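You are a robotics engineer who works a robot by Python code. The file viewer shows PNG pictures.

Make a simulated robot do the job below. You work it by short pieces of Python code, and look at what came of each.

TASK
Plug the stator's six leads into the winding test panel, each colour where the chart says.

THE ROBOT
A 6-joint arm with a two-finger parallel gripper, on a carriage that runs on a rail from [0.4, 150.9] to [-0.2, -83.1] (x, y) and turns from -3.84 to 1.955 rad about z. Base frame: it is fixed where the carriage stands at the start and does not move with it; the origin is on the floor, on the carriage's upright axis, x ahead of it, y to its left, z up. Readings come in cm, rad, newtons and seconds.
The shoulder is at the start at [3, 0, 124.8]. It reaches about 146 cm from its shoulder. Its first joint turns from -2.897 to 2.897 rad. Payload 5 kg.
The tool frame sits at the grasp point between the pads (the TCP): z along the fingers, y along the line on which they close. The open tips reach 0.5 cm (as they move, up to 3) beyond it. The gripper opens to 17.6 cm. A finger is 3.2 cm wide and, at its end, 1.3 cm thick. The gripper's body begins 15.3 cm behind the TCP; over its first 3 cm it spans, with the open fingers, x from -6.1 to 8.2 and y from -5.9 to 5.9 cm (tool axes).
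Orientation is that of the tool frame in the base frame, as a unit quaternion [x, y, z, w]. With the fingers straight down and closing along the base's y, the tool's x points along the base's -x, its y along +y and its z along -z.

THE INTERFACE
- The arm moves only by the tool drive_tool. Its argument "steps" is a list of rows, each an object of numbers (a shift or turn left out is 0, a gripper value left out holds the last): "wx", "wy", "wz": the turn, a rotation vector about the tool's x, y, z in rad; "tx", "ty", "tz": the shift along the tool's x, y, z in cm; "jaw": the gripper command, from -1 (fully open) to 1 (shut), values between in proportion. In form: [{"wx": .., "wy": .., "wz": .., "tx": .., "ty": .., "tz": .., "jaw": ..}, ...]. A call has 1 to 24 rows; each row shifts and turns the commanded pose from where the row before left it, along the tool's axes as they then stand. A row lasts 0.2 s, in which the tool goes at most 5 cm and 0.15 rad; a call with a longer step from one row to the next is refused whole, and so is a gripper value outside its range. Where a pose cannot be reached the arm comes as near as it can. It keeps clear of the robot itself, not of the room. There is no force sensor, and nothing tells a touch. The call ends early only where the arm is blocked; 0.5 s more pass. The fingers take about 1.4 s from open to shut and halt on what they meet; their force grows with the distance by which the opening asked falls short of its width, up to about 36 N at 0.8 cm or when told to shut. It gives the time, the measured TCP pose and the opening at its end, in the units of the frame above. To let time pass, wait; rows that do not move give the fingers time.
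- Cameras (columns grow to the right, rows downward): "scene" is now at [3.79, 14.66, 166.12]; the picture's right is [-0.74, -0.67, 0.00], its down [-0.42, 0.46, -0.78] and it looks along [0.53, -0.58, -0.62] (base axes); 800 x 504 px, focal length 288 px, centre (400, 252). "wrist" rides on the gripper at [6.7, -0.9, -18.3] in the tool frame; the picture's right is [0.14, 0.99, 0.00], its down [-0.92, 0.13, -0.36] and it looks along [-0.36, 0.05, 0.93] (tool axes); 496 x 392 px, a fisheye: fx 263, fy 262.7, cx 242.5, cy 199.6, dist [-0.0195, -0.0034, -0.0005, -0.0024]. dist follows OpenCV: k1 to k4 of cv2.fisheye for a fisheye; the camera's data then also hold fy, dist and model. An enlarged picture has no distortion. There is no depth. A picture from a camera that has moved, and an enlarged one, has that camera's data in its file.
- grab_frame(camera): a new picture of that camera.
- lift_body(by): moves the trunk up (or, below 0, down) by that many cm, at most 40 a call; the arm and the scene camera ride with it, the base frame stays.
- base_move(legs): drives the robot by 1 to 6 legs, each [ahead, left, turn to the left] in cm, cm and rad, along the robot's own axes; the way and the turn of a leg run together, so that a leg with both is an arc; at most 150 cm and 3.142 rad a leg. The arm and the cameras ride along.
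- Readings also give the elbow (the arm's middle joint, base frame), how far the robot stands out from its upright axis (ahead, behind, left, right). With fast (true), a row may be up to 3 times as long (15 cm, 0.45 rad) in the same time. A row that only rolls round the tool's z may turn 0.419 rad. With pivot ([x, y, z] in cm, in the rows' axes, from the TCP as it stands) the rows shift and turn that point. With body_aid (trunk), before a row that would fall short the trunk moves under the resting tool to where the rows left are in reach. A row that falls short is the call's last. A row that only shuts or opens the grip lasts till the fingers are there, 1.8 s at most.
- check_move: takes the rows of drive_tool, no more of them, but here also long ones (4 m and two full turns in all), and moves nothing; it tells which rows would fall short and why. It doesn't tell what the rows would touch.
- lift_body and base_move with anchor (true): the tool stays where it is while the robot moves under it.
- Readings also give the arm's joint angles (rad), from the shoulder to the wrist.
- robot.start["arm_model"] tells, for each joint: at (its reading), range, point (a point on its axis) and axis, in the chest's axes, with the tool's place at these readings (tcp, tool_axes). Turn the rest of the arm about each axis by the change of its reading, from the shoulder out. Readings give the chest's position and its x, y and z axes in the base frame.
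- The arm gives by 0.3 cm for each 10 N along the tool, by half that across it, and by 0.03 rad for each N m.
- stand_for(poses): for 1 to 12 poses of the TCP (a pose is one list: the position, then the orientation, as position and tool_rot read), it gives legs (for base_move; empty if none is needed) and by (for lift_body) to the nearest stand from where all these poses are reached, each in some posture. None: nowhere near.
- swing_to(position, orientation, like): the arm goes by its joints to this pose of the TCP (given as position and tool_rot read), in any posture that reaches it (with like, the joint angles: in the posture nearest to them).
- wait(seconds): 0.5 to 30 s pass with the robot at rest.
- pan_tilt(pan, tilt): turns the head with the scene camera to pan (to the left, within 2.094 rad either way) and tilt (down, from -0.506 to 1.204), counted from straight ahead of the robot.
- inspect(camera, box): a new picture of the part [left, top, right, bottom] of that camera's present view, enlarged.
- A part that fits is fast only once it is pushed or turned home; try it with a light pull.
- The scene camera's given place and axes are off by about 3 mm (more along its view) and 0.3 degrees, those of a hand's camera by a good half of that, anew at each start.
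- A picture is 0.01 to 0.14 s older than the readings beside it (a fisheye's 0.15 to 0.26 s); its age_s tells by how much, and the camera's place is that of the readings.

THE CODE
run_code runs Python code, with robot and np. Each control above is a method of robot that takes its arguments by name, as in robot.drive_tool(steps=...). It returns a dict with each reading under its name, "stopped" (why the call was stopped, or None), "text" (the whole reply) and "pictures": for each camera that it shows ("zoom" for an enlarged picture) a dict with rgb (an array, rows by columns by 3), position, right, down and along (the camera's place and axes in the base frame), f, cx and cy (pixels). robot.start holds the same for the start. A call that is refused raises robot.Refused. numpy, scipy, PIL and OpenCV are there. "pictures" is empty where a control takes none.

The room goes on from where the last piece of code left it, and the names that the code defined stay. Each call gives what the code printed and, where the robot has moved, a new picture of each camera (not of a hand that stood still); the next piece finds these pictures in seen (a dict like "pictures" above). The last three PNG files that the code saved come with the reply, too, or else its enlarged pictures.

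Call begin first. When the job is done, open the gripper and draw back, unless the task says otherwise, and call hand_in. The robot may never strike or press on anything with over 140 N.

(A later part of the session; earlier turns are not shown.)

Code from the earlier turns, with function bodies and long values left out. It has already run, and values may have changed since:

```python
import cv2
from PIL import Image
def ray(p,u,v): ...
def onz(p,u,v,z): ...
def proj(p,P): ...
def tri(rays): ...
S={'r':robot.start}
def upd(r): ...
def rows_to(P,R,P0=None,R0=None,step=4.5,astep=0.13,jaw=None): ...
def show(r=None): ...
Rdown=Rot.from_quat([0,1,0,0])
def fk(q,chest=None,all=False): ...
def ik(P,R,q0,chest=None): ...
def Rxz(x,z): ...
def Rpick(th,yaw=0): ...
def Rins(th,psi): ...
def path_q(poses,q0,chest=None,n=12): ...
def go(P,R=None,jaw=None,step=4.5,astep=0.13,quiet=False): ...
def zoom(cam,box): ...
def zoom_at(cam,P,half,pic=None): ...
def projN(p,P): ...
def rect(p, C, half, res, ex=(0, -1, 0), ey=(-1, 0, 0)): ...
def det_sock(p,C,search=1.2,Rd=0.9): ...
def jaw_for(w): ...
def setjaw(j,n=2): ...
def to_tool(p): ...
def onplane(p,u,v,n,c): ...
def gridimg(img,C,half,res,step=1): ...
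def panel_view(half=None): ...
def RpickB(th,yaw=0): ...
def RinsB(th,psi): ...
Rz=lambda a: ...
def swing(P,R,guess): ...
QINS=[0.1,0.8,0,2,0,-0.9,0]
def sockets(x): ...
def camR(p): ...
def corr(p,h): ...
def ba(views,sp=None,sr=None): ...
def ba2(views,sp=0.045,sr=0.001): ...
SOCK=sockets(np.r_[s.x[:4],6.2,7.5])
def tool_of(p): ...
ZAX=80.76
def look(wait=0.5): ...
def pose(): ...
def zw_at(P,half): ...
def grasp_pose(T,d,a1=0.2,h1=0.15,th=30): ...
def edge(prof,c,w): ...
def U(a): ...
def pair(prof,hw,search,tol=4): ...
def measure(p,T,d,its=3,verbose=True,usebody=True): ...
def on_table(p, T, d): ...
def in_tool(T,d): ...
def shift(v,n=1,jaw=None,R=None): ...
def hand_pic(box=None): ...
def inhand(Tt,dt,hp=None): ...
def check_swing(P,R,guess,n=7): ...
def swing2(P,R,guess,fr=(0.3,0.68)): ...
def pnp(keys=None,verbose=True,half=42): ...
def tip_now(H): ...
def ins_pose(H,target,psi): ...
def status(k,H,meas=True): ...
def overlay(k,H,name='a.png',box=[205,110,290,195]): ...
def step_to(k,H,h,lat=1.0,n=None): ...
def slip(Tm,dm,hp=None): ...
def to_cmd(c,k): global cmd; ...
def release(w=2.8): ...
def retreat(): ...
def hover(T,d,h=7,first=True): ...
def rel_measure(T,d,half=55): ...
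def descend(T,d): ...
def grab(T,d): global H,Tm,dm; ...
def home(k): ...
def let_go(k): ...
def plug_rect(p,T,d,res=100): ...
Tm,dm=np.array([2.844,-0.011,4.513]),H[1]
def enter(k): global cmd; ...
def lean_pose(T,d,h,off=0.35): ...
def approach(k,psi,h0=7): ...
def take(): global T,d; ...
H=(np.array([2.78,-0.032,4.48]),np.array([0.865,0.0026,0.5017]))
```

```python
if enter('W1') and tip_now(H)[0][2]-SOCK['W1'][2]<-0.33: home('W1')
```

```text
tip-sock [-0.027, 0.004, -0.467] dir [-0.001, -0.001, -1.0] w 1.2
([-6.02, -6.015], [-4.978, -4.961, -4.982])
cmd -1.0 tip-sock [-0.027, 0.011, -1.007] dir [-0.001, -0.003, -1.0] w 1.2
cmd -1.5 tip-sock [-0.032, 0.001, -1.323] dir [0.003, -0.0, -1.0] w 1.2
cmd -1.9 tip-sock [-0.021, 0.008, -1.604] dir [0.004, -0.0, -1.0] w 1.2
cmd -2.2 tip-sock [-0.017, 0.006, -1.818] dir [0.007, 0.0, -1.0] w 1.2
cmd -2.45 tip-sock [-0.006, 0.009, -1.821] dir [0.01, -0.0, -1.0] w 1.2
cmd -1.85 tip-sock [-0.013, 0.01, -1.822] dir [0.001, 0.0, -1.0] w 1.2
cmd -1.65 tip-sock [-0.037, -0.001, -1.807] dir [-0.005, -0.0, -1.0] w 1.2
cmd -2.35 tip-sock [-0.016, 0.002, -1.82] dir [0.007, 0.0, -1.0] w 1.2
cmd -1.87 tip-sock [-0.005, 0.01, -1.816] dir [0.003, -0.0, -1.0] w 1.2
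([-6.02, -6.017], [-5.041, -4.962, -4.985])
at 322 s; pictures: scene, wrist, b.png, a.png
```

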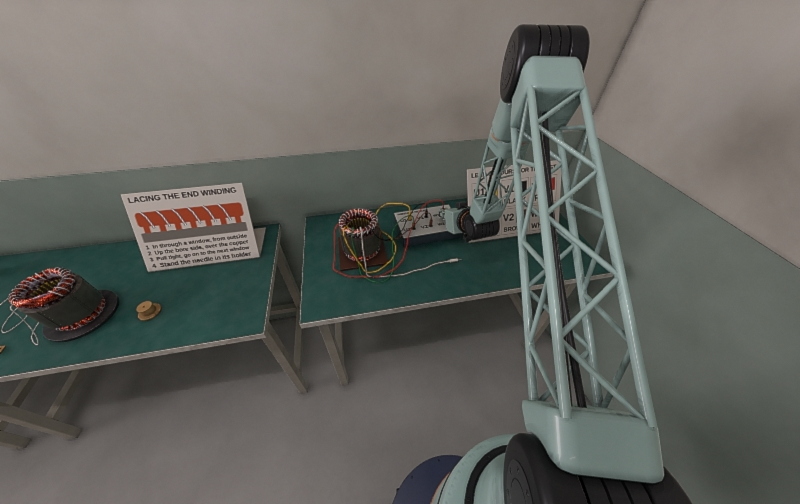

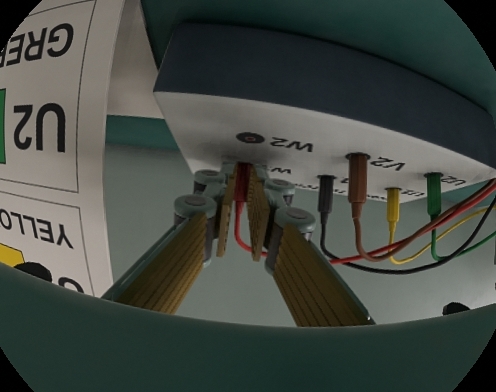

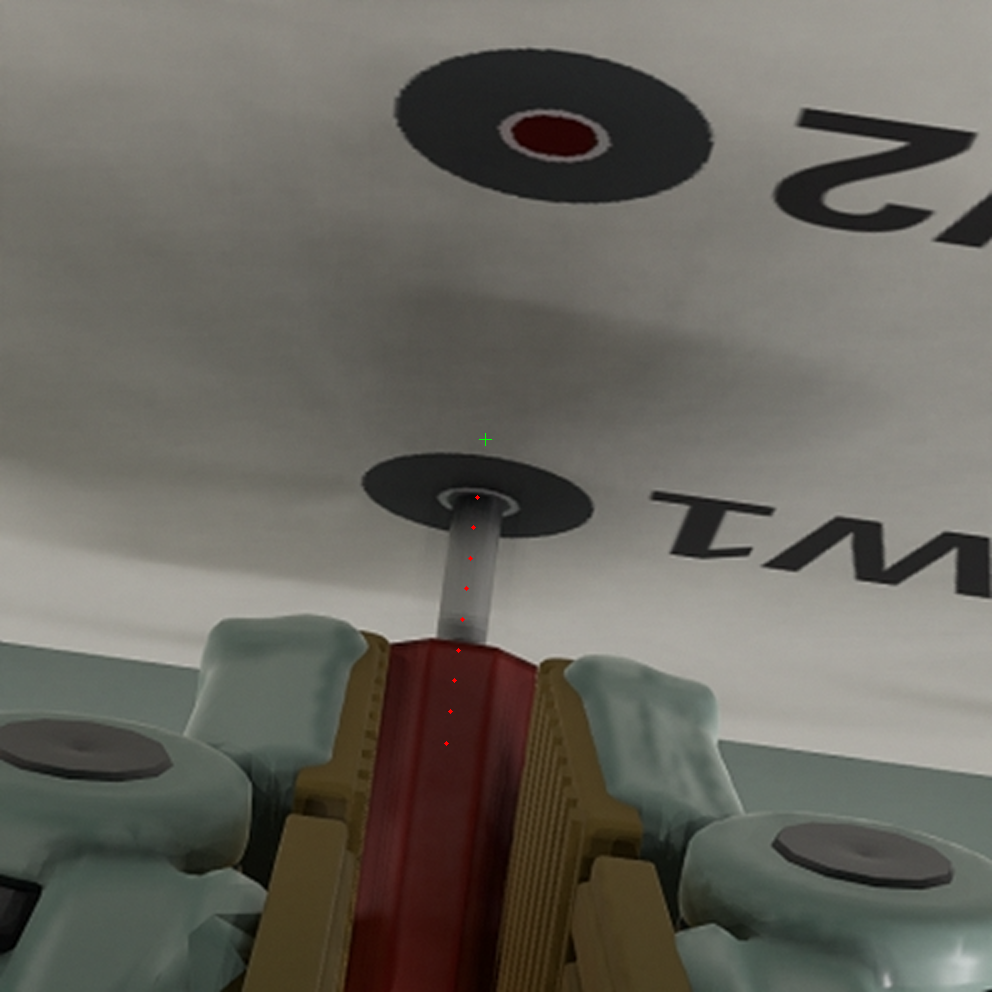

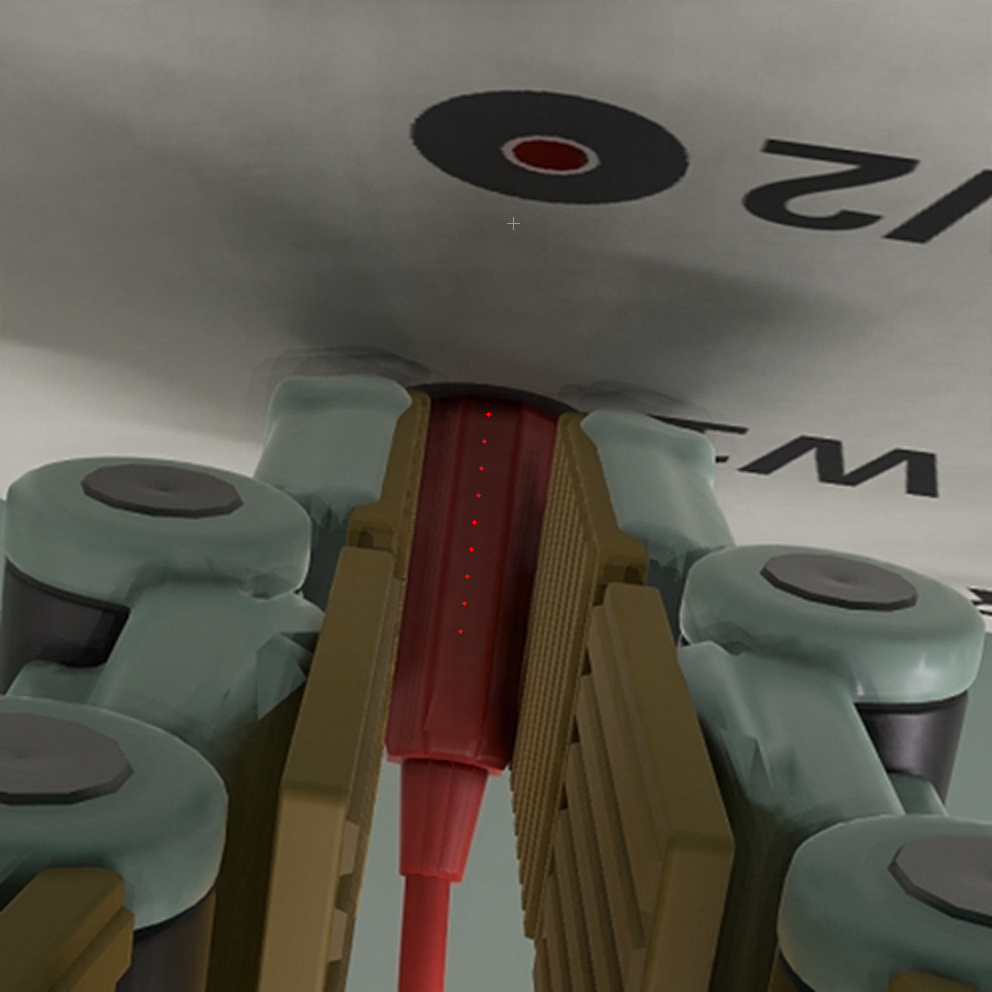

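```python
let_go('W1');retreat()
T,d=hover([78.1,-91.1,ZAX],[0,-1,0]);print(T,d)
zs1=zoom('scene',[320,160,520,320]);Image.fromarray(zs1['rgb']).save('b.png')
```

```text
2.78
pos [79.2, -82.48, 107.35] rot [-0.235, 0.904, -0.066, 0.352] w 2.54 j [0.241, 0.586, 0.0, 2.3, -0.449, -0.496, -0.274] t 330.7
pos [78.65, -82.9, 106.18] rot [-0.515, 0.839, -0.148, 0.094] w 2.54 j [0.11, 0.581, 0.0, 2.061, -0.625, 0.202, -0.616] t 332.9
pos [78.03, -83.45, 105.26] rot [0.685, -0.682, 0.183, 0.181] w 2.54 j [-0.051, 0.71, 0.0, 1.854, -0.791, 0.773, -0.894] t 334.8
pos [78.03, -86.63, 90.14] rot [-0.681, 0.684, -0.184, -0.186] w 2.54 j [-0.012, 0.911, 0.0, 1.859, -1.0, 0.642, -0.656] t 336.4
T [78.063, -91.067, 80.761] d [-0.0027, -1.0, 0.0001] res [0.001, 0.002, 0.002, -0.003, -0.004, 0.002, 0.001] w [0.39, 0.39, 0.39, 1.21, 1.21, 0.68, 0.59] front [-1.75, -1.754] rear [-5.036, -5.036] rel [-6.009, -6.009]
[ 78.06 -91.07  80.76] [-0. -1.  0.]
at 337 s; pictures: scene, wrist, c.png, a.png, b.png
```

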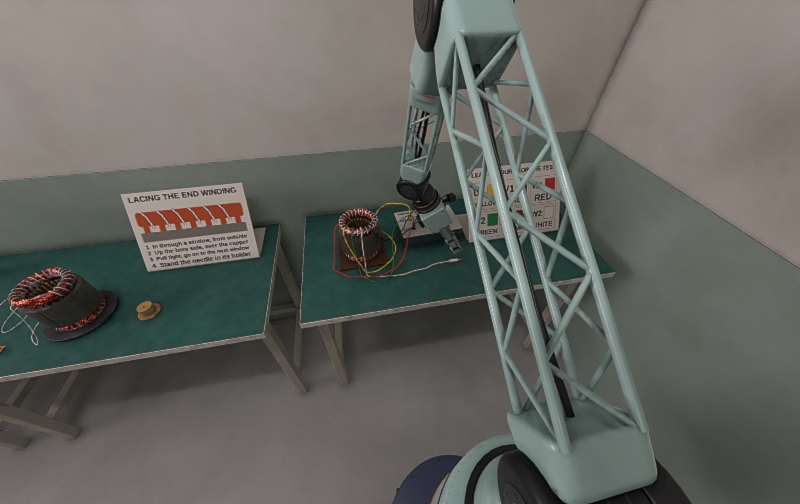

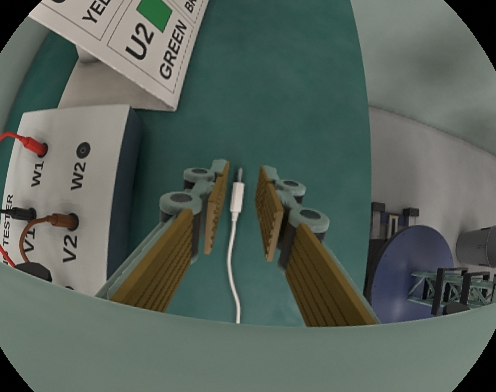

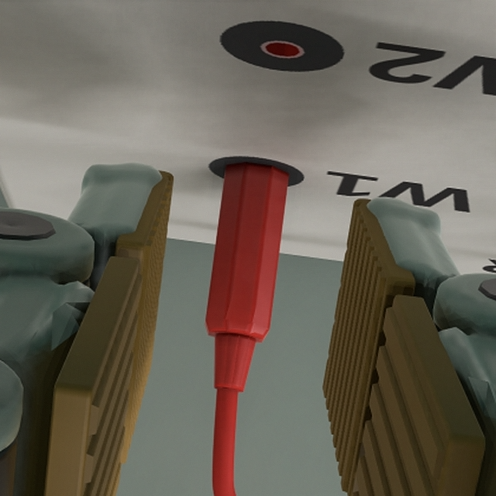

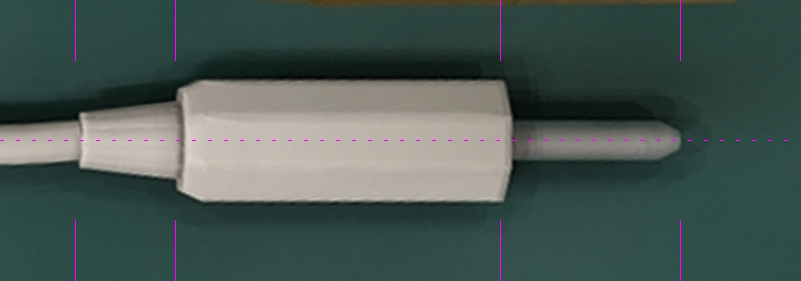

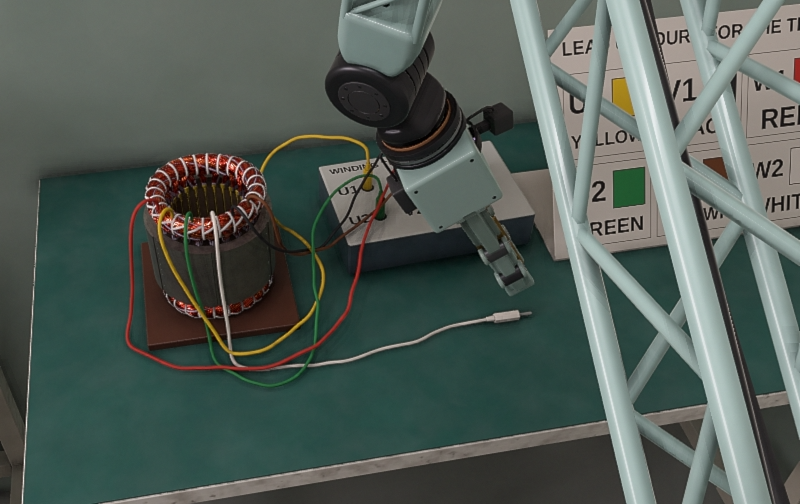

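```python
take()
```

```text
T [78.111, -91.006, 80.758] d [-0.0024, -1.0, -0.0] res [0.002, 0.001, 0.002, -0.004, -0.004, 0.002, 0.001] w [0.39, 0.39, 0.39, 1.21, 1.21, 0.67, 0.59] front [-1.727, -1.732] rear [-5.03, -5.03] rel [-5.996, -5.996]
corr [ 0.05 -0.1  -1.3 ]
T [78.134, -91.149, 80.63] d [-0.0033, -1.0, 0.0] res [0.001, 0.002, 0.002, -0.004, -0.003, 0.001, 0.001] w [0.39, 0.39, 0.4, 1.23, 1.23, 0.7, 0.62] front [-1.747, -1.755] rear [-5.103, -5.106] rel [-6.083, -6.087]
left [-0.05  0.12  0.03] tool (array([ 2.69, -0.  ,  4.36]), array([ 0.86, -0.  ,  0.5 ]))
width 1.19
T [2.766, -0.046, 4.408] d [0.8646, -0.0005, 0.5024] res [-0.001, 0.0, 0.0, 0.001, -0.001] w [0.39, 0.39, 0.39, 0.69, 0.6] front [-1.721, -1.74] rear [-5.058, -5.06] rel [-6.029, -6.03]
on table (array([ 2.77, -0.05,  4.41]), array([ 0.86, -0.  ,  0.5 ]))
T [2.764, 0.003, 4.407] d [0.8648, 0.0077, 0.5021] res [0.006, 0.0, -0.009, 0.006, -0.004] w [0.32, 0.31, 0.3, 0.69, 0.59] front [-1.725, -1.881] rear [-5.058, -5.051] rel [-6.026, -6.027]
lifted (array([2.76, 0.  , 4.42]), array([0.86, 0.01, 0.5 ])) 1.19
at 344 s; pictures: scene, wrist, 1181_zoom.png, 1186_zoom.png, 1190_zoom.png
```

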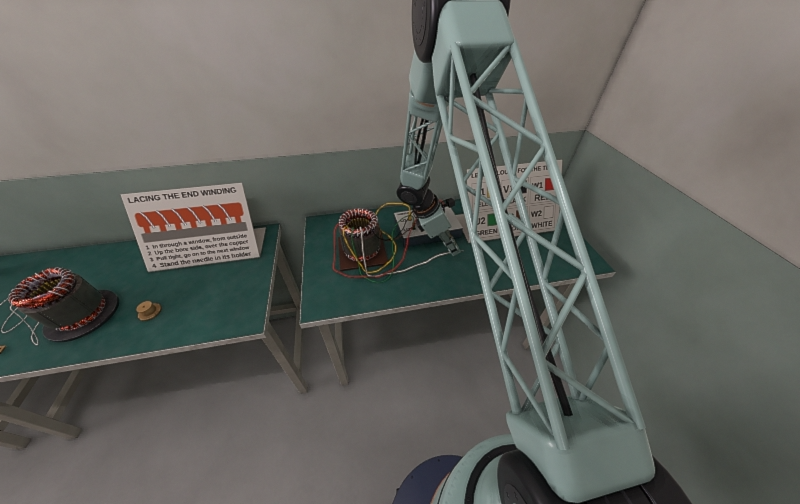

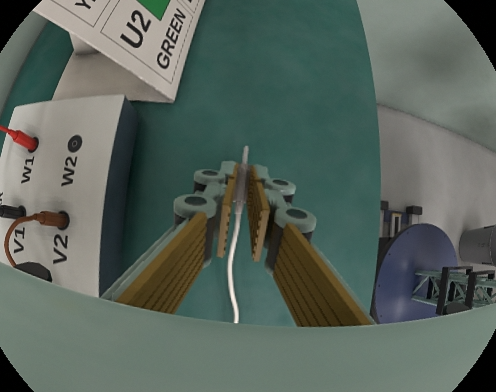

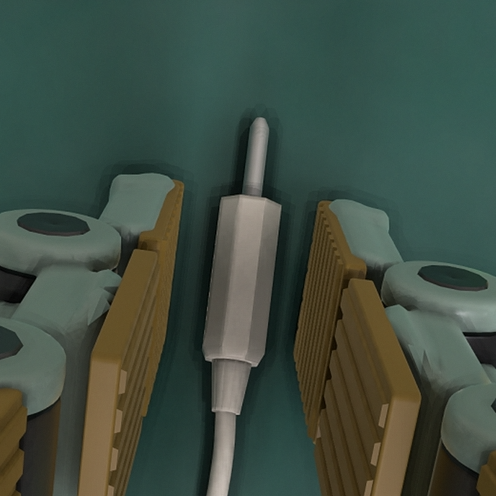

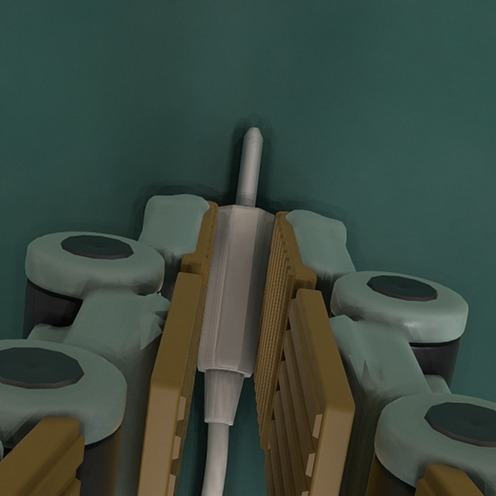

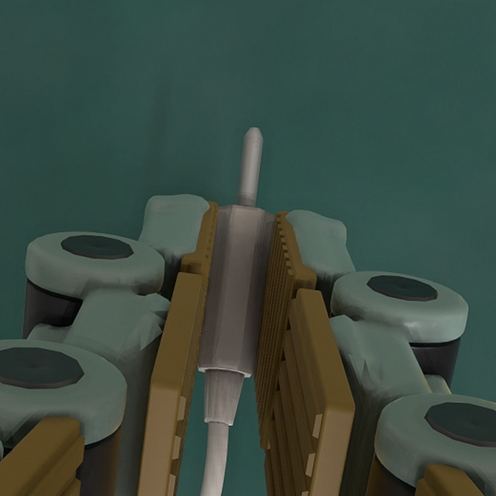

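```python
go([78,-84,97],None,step=2.5)
swing2([82,-85,98],RinsB(30,2),QINS)
look();print(S['r']['gripper_width'],inhand(Tm,dm))
zs1=zoom('scene',[320,160,520,320])
```

```text
pos [77.9, -83.94, 96.88] rot [-0.683, 0.684, -0.181, -0.183] w 1.19 j [-0.044, 0.817, 0.0, 1.868, -0.887, 0.696, -0.764] t 345.2
pos [79.14, -84.28, 97.14] rot [-0.524, 0.84, -0.131, 0.058] w 1.19 j [0.12, 0.723, 0.0, 2.014, -0.723, 0.199, -0.539] t 346.9
pos [80.72, -84.74, 97.72] rot [-0.236, 0.91, -0.044, 0.338] w 1.19 j [0.286, 0.754, 0.0, 2.241, -0.496, -0.564, -0.274] t 349.3
pos [81.94, -84.98, 97.91] rot [-0.016, 0.867, 0.007, 0.498] w 1.19 j [0.295, 0.894, 0.0, 2.36, -0.312, -1.15, -0.044] t 351.2
T [2.544, 0.431, 4.258] d [0.8649, 0.0119, 0.5018] res [0.03, -0.002, -0.005, 0.003, -0.125] w [0.47, 0.51, 0.36, 0.61, 0.53] front [-1.64, -1.678] rear [-4.8, -5.041] rel [-5.81, -5.989]
1.19 (array([2.46, 0.46, 4.76]), array([0.86, 0.01, 0.5 ]))
at 352 s; pictures: scene, wrist, 1198_zoom.png, 1199_zoom.png
```

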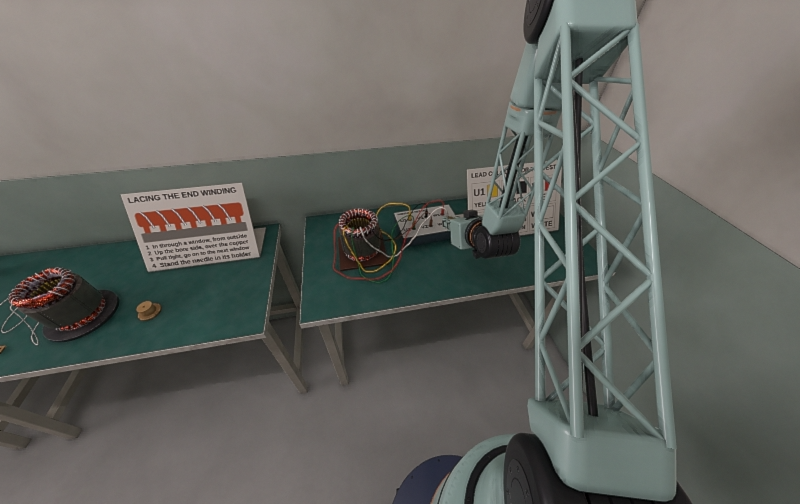

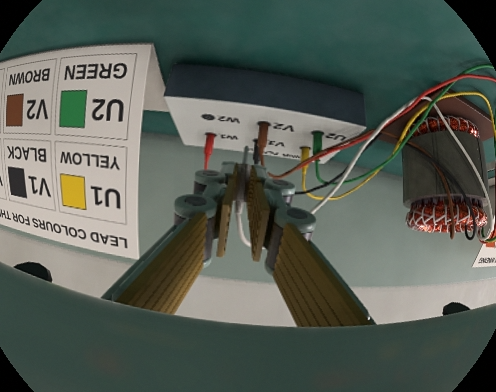

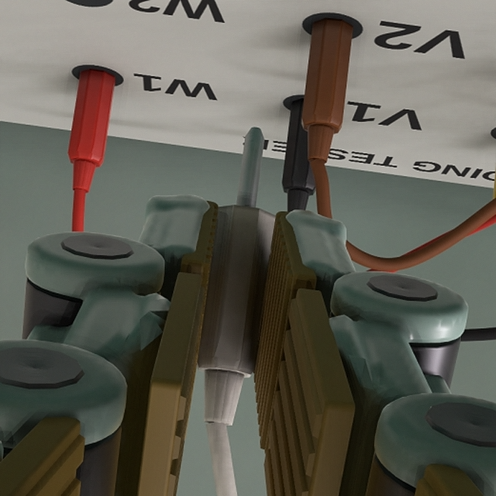

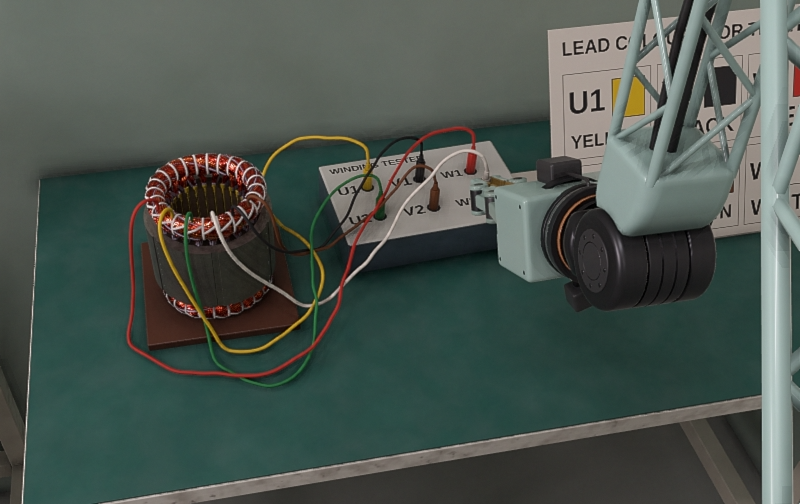

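```python
H=(np.array([2.77,-0.035,4.44]),np.array([0.8646,0.001,0.5024]));Tm,dm=H
go(*ins_pose(H,SOCK['W2']+[-1,0,5],2),step=1.5,quiet=True)
go(*ins_pose(H,SOCK['W2']+[0,0,3],2),step=1.5,quiet=True);status('W2',H)
go(*ins_pose(H,SOCK['W2']+[0,0,1.0],2),step=1,quiet=True)
status('W2',H);step_to('W2',H,0.35,lat=0.7);pnp();overlay('W2',H)
zs1=zoom('scene',[320,160,520,320]);Image.fromarray(zs1['rgb']).save('b.png')
```

```text
tip-sock [0.188, 0.09, 2.945] dir [-0.001, -0.0, -1.0] w 1.19
tip-sock [0.087, 0.002, 1.019] dir [0.006, -0.002, -1.0] w 1.19
tip-sock [0.072, 0.014, 0.356] dir [0.006, -0.003, -1.0] w 1.19
skip W1 (44, np.float64(0.908), np.float64(0.002))
pnp ['U1', 'V1', 'U2', 'V2', 'W2'] h [-0.0563, 0.0211, 0.0144, -0.0003, -0.0007, 0.0003] res px [-0.0, 0.1, -0.2, -0.0, 0.2, 0.1, -0.1, -0.2, 0.1, 0.1]
at 358 s; pictures: scene, wrist, a.png, b.png
```

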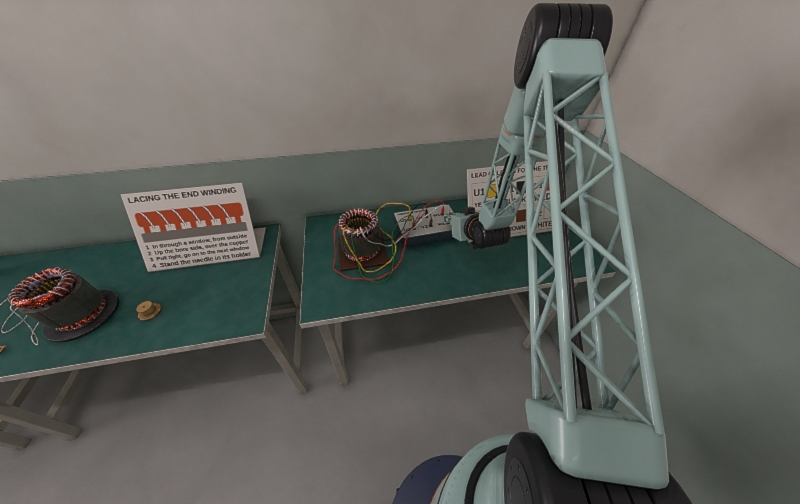

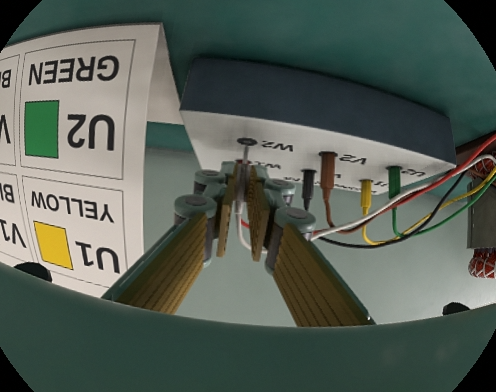

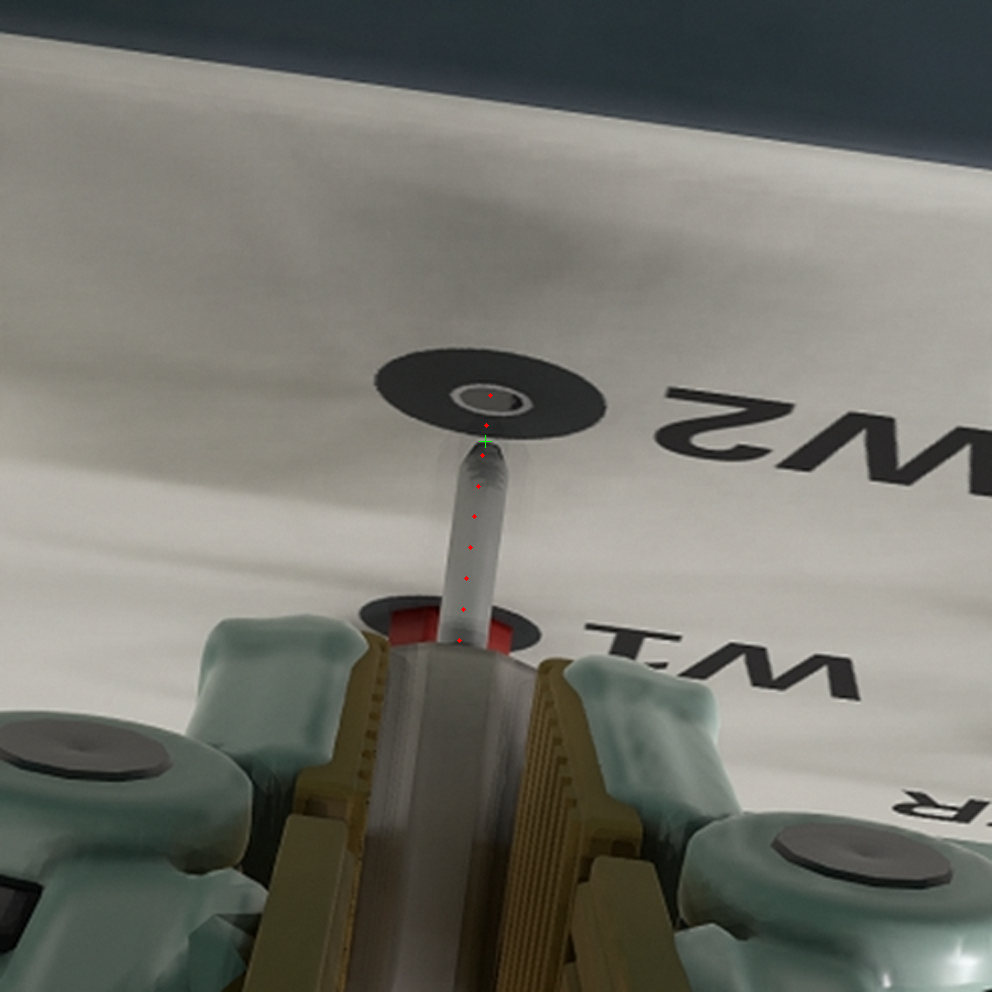

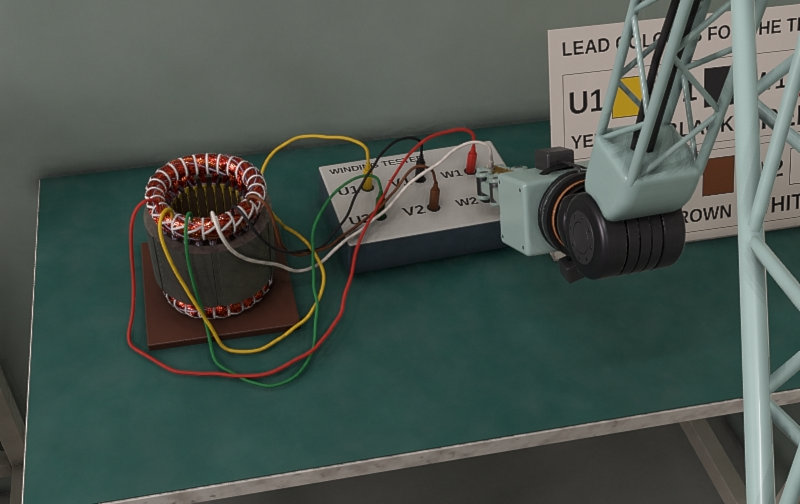

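```python
if enter('W2') and tip_now(H)[0][2]-SOCK['W2'][2]<-0.33: home('W2')
```

```text
tip-sock [0.069, 0.017, 0.205] dir [0.006, -0.002, -1.0] w 1.19
tip-sock [-0.038, -0.061, 0.202] dir [0.008, -0.002, -1.0] w 1.19
tip-sock [-0.048, -0.005, 0.215] dir [0.007, -0.003, -1.0] w 1.19
tip-sock [-0.029, -0.01, -0.478] dir [0.005, -0.003, -1.0] w 1.19
([-6.047, -6.041], [-4.995, -4.988, -5.008])
cmd -1.0 tip-sock [-0.027, -0.009, -0.894] dir [0.009, -0.002, -1.0] w 1.19
cmd -1.5 tip-sock [-0.017, -0.008, -1.304] dir [0.014, -0.002, -1.0] w 1.19
cmd -1.9 tip-sock [-0.048, -0.016, -1.656] dir [0.014, -0.003, -1.0] w 1.19
cmd -2.2 tip-sock [-0.033, -0.019, -1.829] dir [0.017, -0.002, -1.0] w 1.19
cmd -2.45 tip-sock [-0.015, -0.01, -1.823] dir [0.021, -0.003, -1.0] w 1.19
cmd -1.85 tip-sock [-0.014, -0.003, -1.821] dir [0.01, -0.003, -1.0] w 1.19
cmd -1.65 tip-sock [-0.025, -0.009, -1.816] dir [0.002, -0.002, -1.0] w 1.19
cmd -2.35 tip-sock [-0.043, -0.018, -1.819] dir [0.015, -0.002, -1.0] w 1.19
cmd -1.87 tip-sock [-0.026, -0.009, -1.818] dir [0.008, -0.003, -1.0] w 1.19
([-6.041, -6.042], [-5.072, -4.988, -5.01])
at 373 s; pictures: scene, wrist, b.png, a.png
```

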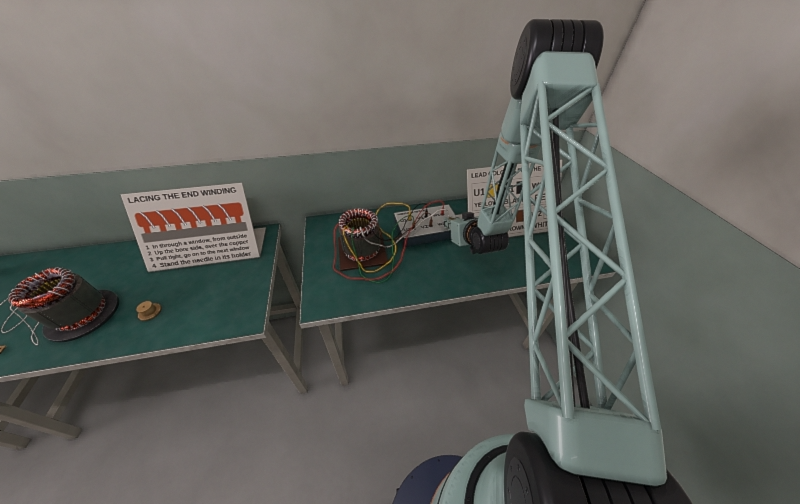

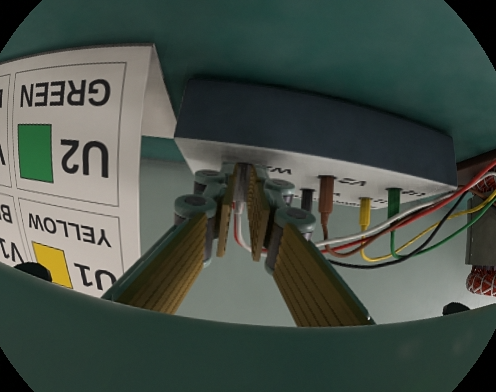

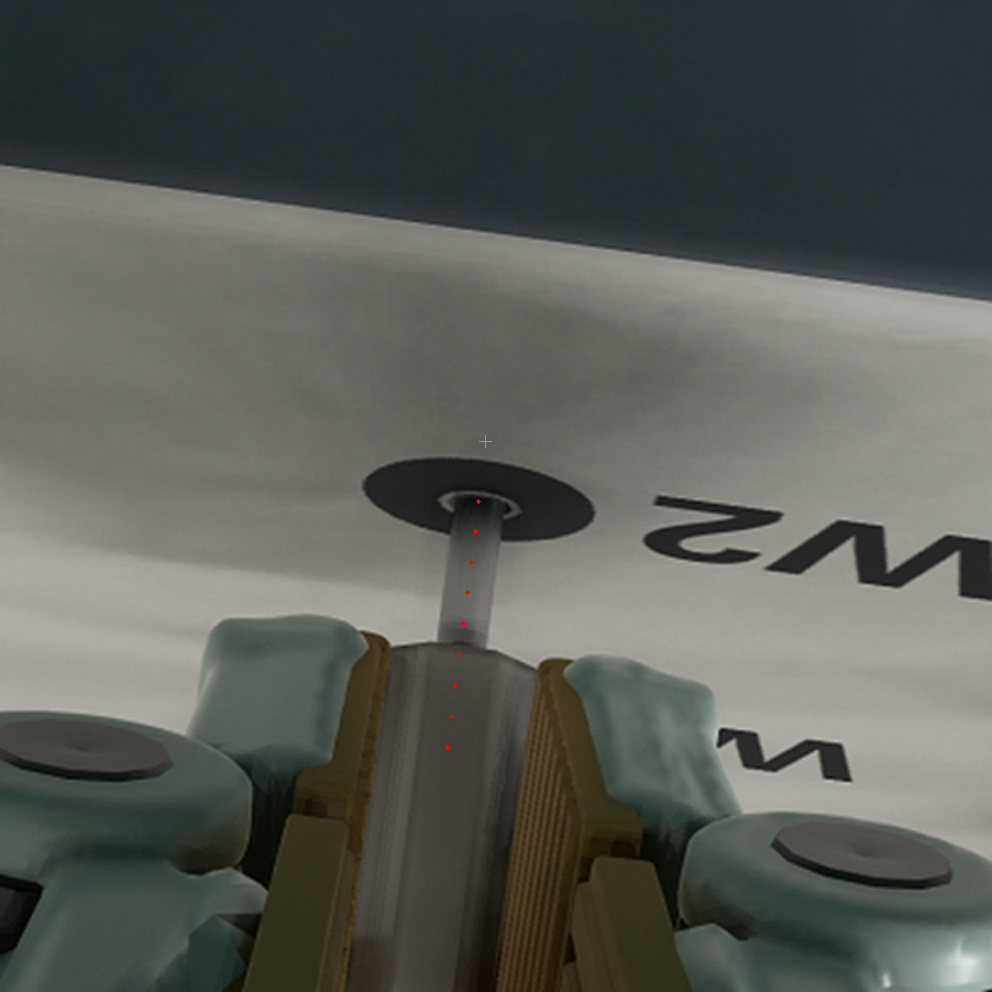

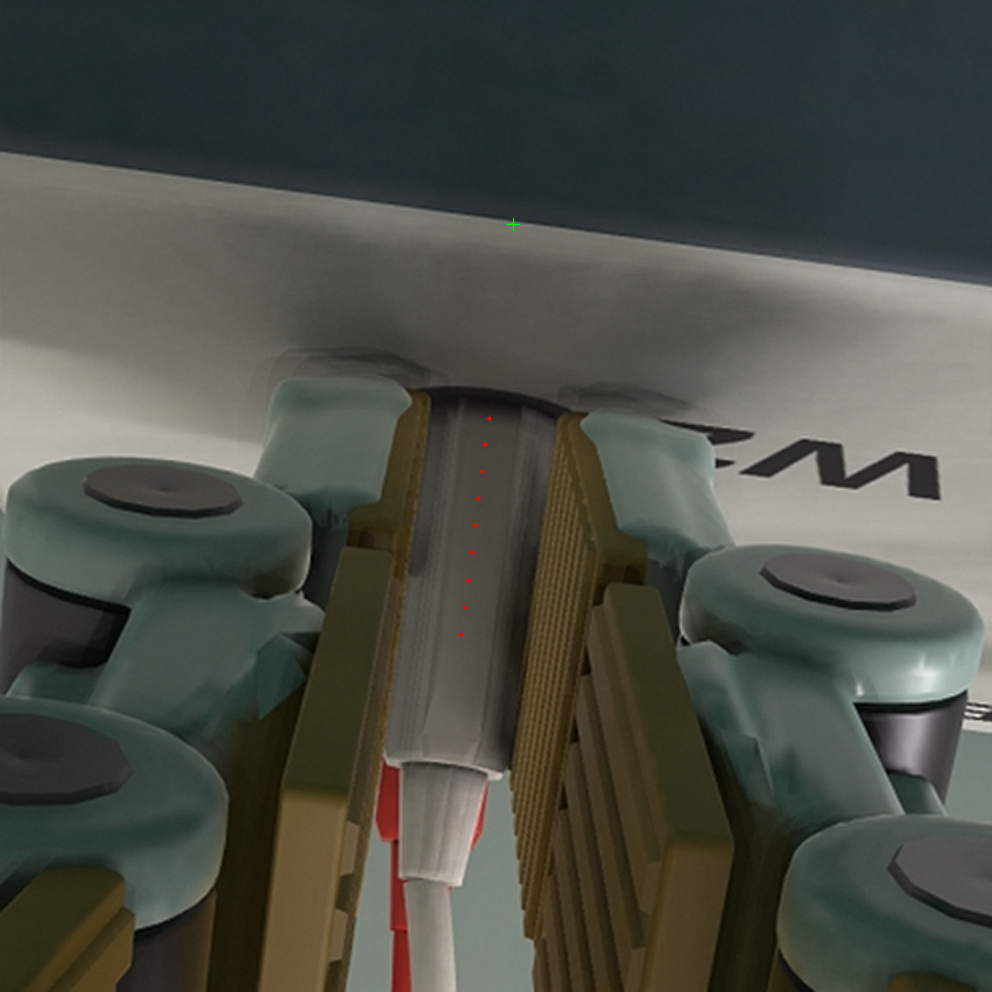

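```python
let_go('W2')
P,R=pose();go(P+[-9,0,2],R,step=2,quiet=True)
go([78,-84,93],RinsB(30,10),step=2,quiet=True);setjaw(jaw_for(9),1)
upd(robot.wait(seconds=3));look();pnp()
tiles=[]
for k in ['U1','V1','W1','U2','V2','W2']:
    z=corr(zw_at(SOCK[k]+[0,0,2],42),S['h'])
    v=SOCK[k]-z['position'];e=np.cross(v,[0,0,1]);e/=np.linalg.norm(e)
    im=rect(z,SOCK[k]+[0,0,2],(2.2,3),70,ex=e,ey=(0,0,-1)).copy()
    for h in(0,3.2,4.2):
        y=int(210-(h-2)*70);cv2.line(im,(0,y),(70,y),(255,0,255),1);cv2.line(im,(238,y),(308,y),(255,0,255),1)
    cv2.putText(im,k,(5,22),0,0.8,(255,255,0),2);tiles.append(im)
Image.fromarray(np.vstack([np.hstack(tiles[:3]),np.hstack(tiles[3:])])).save('a.png')
```

```text
2.8
skip V1 (30, np.float64(0.886), np.float64(0.004))
skip W1 None
skip W2 (46, np.float64(0.906), np.float64(0.004))
pnp ['U1', 'U2', 'V2'] h [0.061, 0.087, -0.076, -0.0003, 0.0006, -0.0001] res px [-0.1, -0.1, 0.2, 0.1, -0.2, 0.1]
at 384 s; pictures: scene, wrist, c.png, a.png
```

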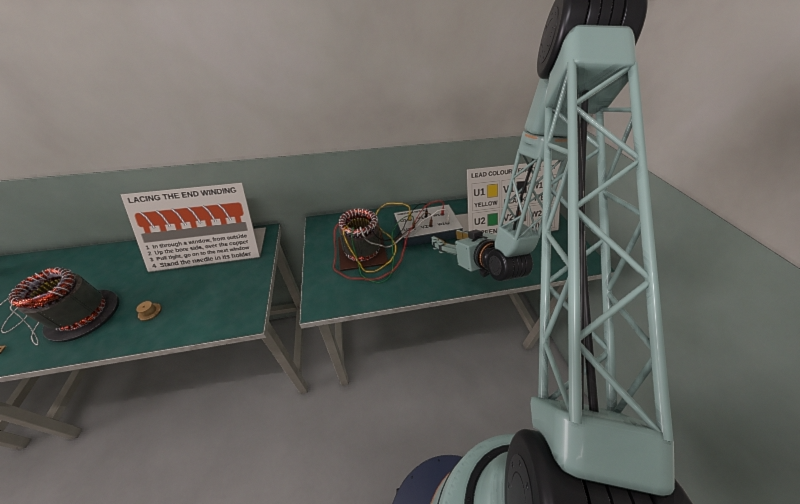

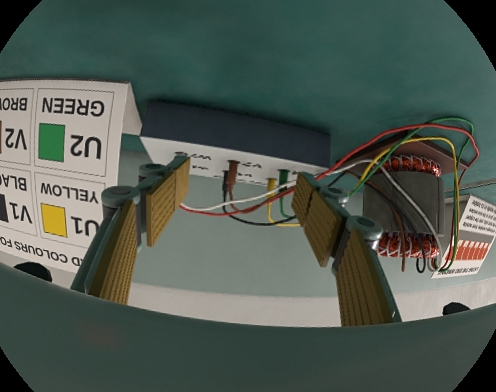

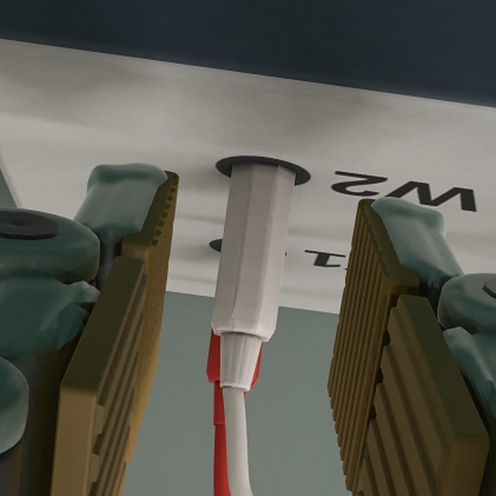

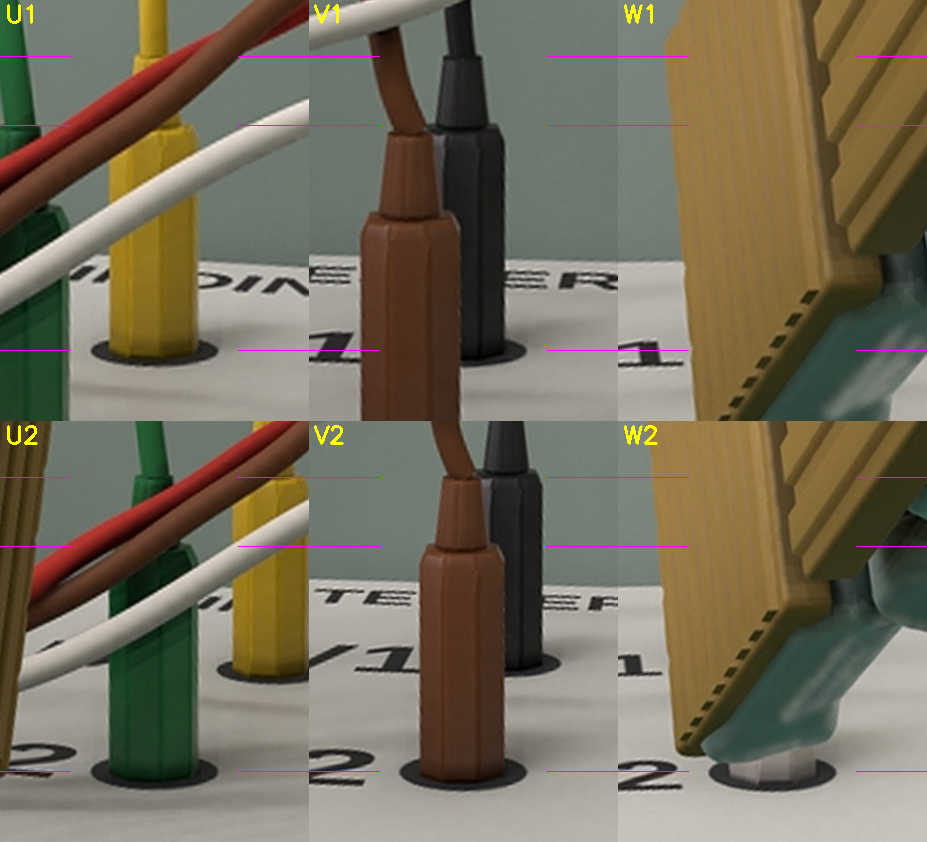

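```python
go([76,-84,103],RinsB(30,10),step=2.5,quiet=True);setjaw(-1,1)
look();pnp(verbose=False)
tiles=[]
for k in ['W1','W2']:
    z=corr(zw_at(SOCK[k]+[0,0,2],42),S['h'])
    v=SOCK[k]-z['position'];e=np.cross(v,[0,0,1]);e/=np.linalg.norm(e)
    im=rect(z,SOCK[k]+[0,0,2],(2.2,3),70,ex=e,ey=(0,0,-1)).copy()
    for h in(0,3.2,4.2):
        y=int(210-(h-2)*70);cv2.line(im,(0,y),(70,y),(255,0,255),1);cv2.line(im,(238,y),(308,y),(255,0,255),1)
    cv2.putText(im,k,(5,22),0,0.8,(255,255,0),2);tiles.append(im)
Image.fromarray(np.hstack(tiles)).save('a.png')
swing2([66,-84,120],Rdown,[0.2,0.4,0,2,0,0.7,-0.2])
go([55,-112,122],Rdown)
upd(robot.wait(seconds=3))
Image.fromarray(zoom('scene',[320,160,580,320])['rgb']).save('b.png')
Image.fromarray(zoom('scene',[375,185,480,250])['rgb']).save('c.png');show()
```

```text
pos [72.92, -83.95, 108.08] rot [-0.104, 0.927, -0.033, 0.36] w 17.59 j [0.283, 0.538, 0.0, 2.429, -0.382, -0.574, -0.108] t 389.3
pos [69.17, -83.98, 114.52] rot [-0.072, 0.982, -0.059, 0.163] w 17.59 j [0.183, 0.374, 0.0, 2.22, -0.159, 0.201, -0.18] t 391.6
pos [65.95, -83.94, 120.03] rot [0.002, 1.0, 0.001, 0.001] w 17.59 j [0.209, 0.379, 0.0, 1.981, 0.002, 0.782, -0.209] t 393.5
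pos [55.26, -111.99, 122.08] rot [0.001, 1.0, 0.006, 0.0] w 17.59 j [0.674, 0.389, 0.0, 1.909, 0.014, 0.852, -0.682] t 395.4
pos [55.31, -111.97, 122.06] rot [0.001, 1.0, -0.002, -0.003] w 17.59 j [0.665, 0.387, 0.0, 1.911, -0.007, 0.845, -0.66] t 398.4
at 398 s; pictures: scene, wrist, a.png, b.png, c.png
```

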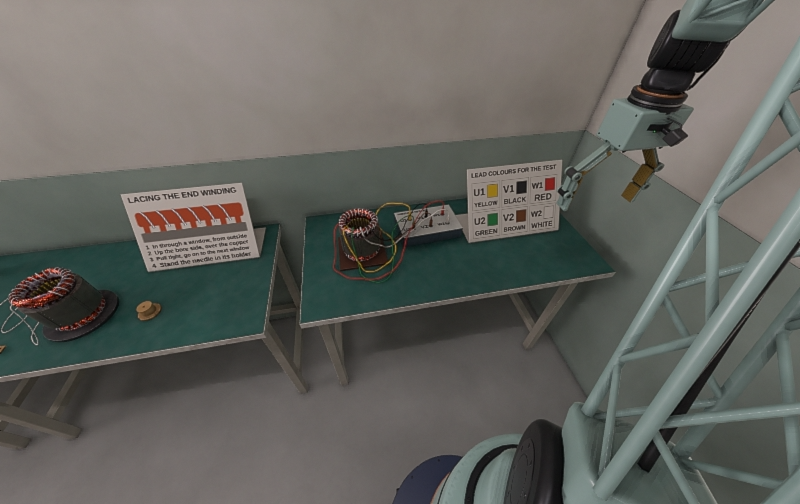

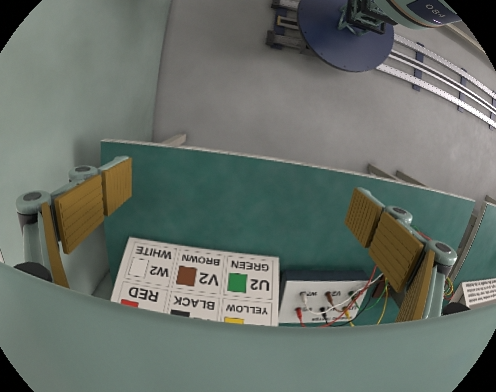

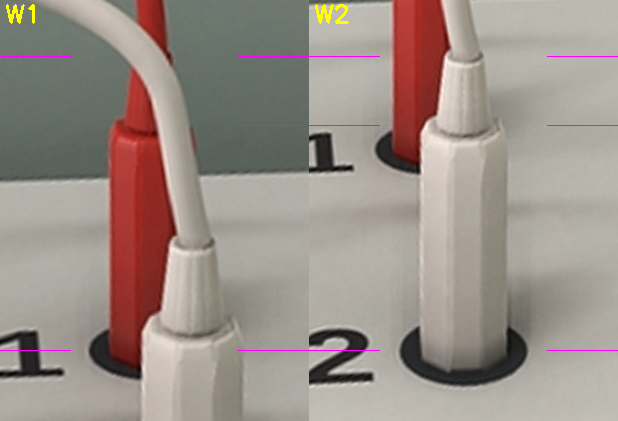

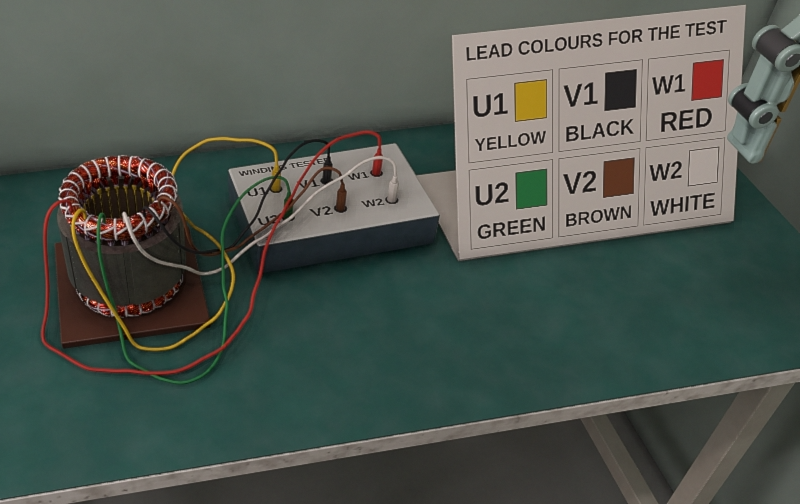

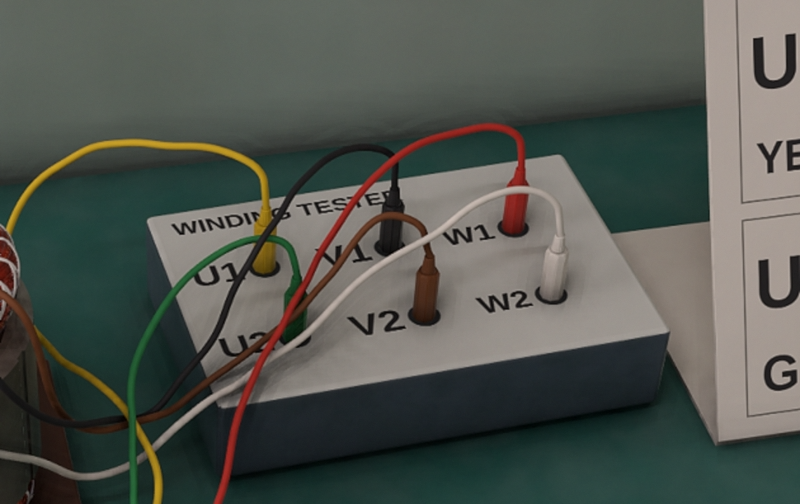

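Request:
hand_in()

```text
Handed in.
```

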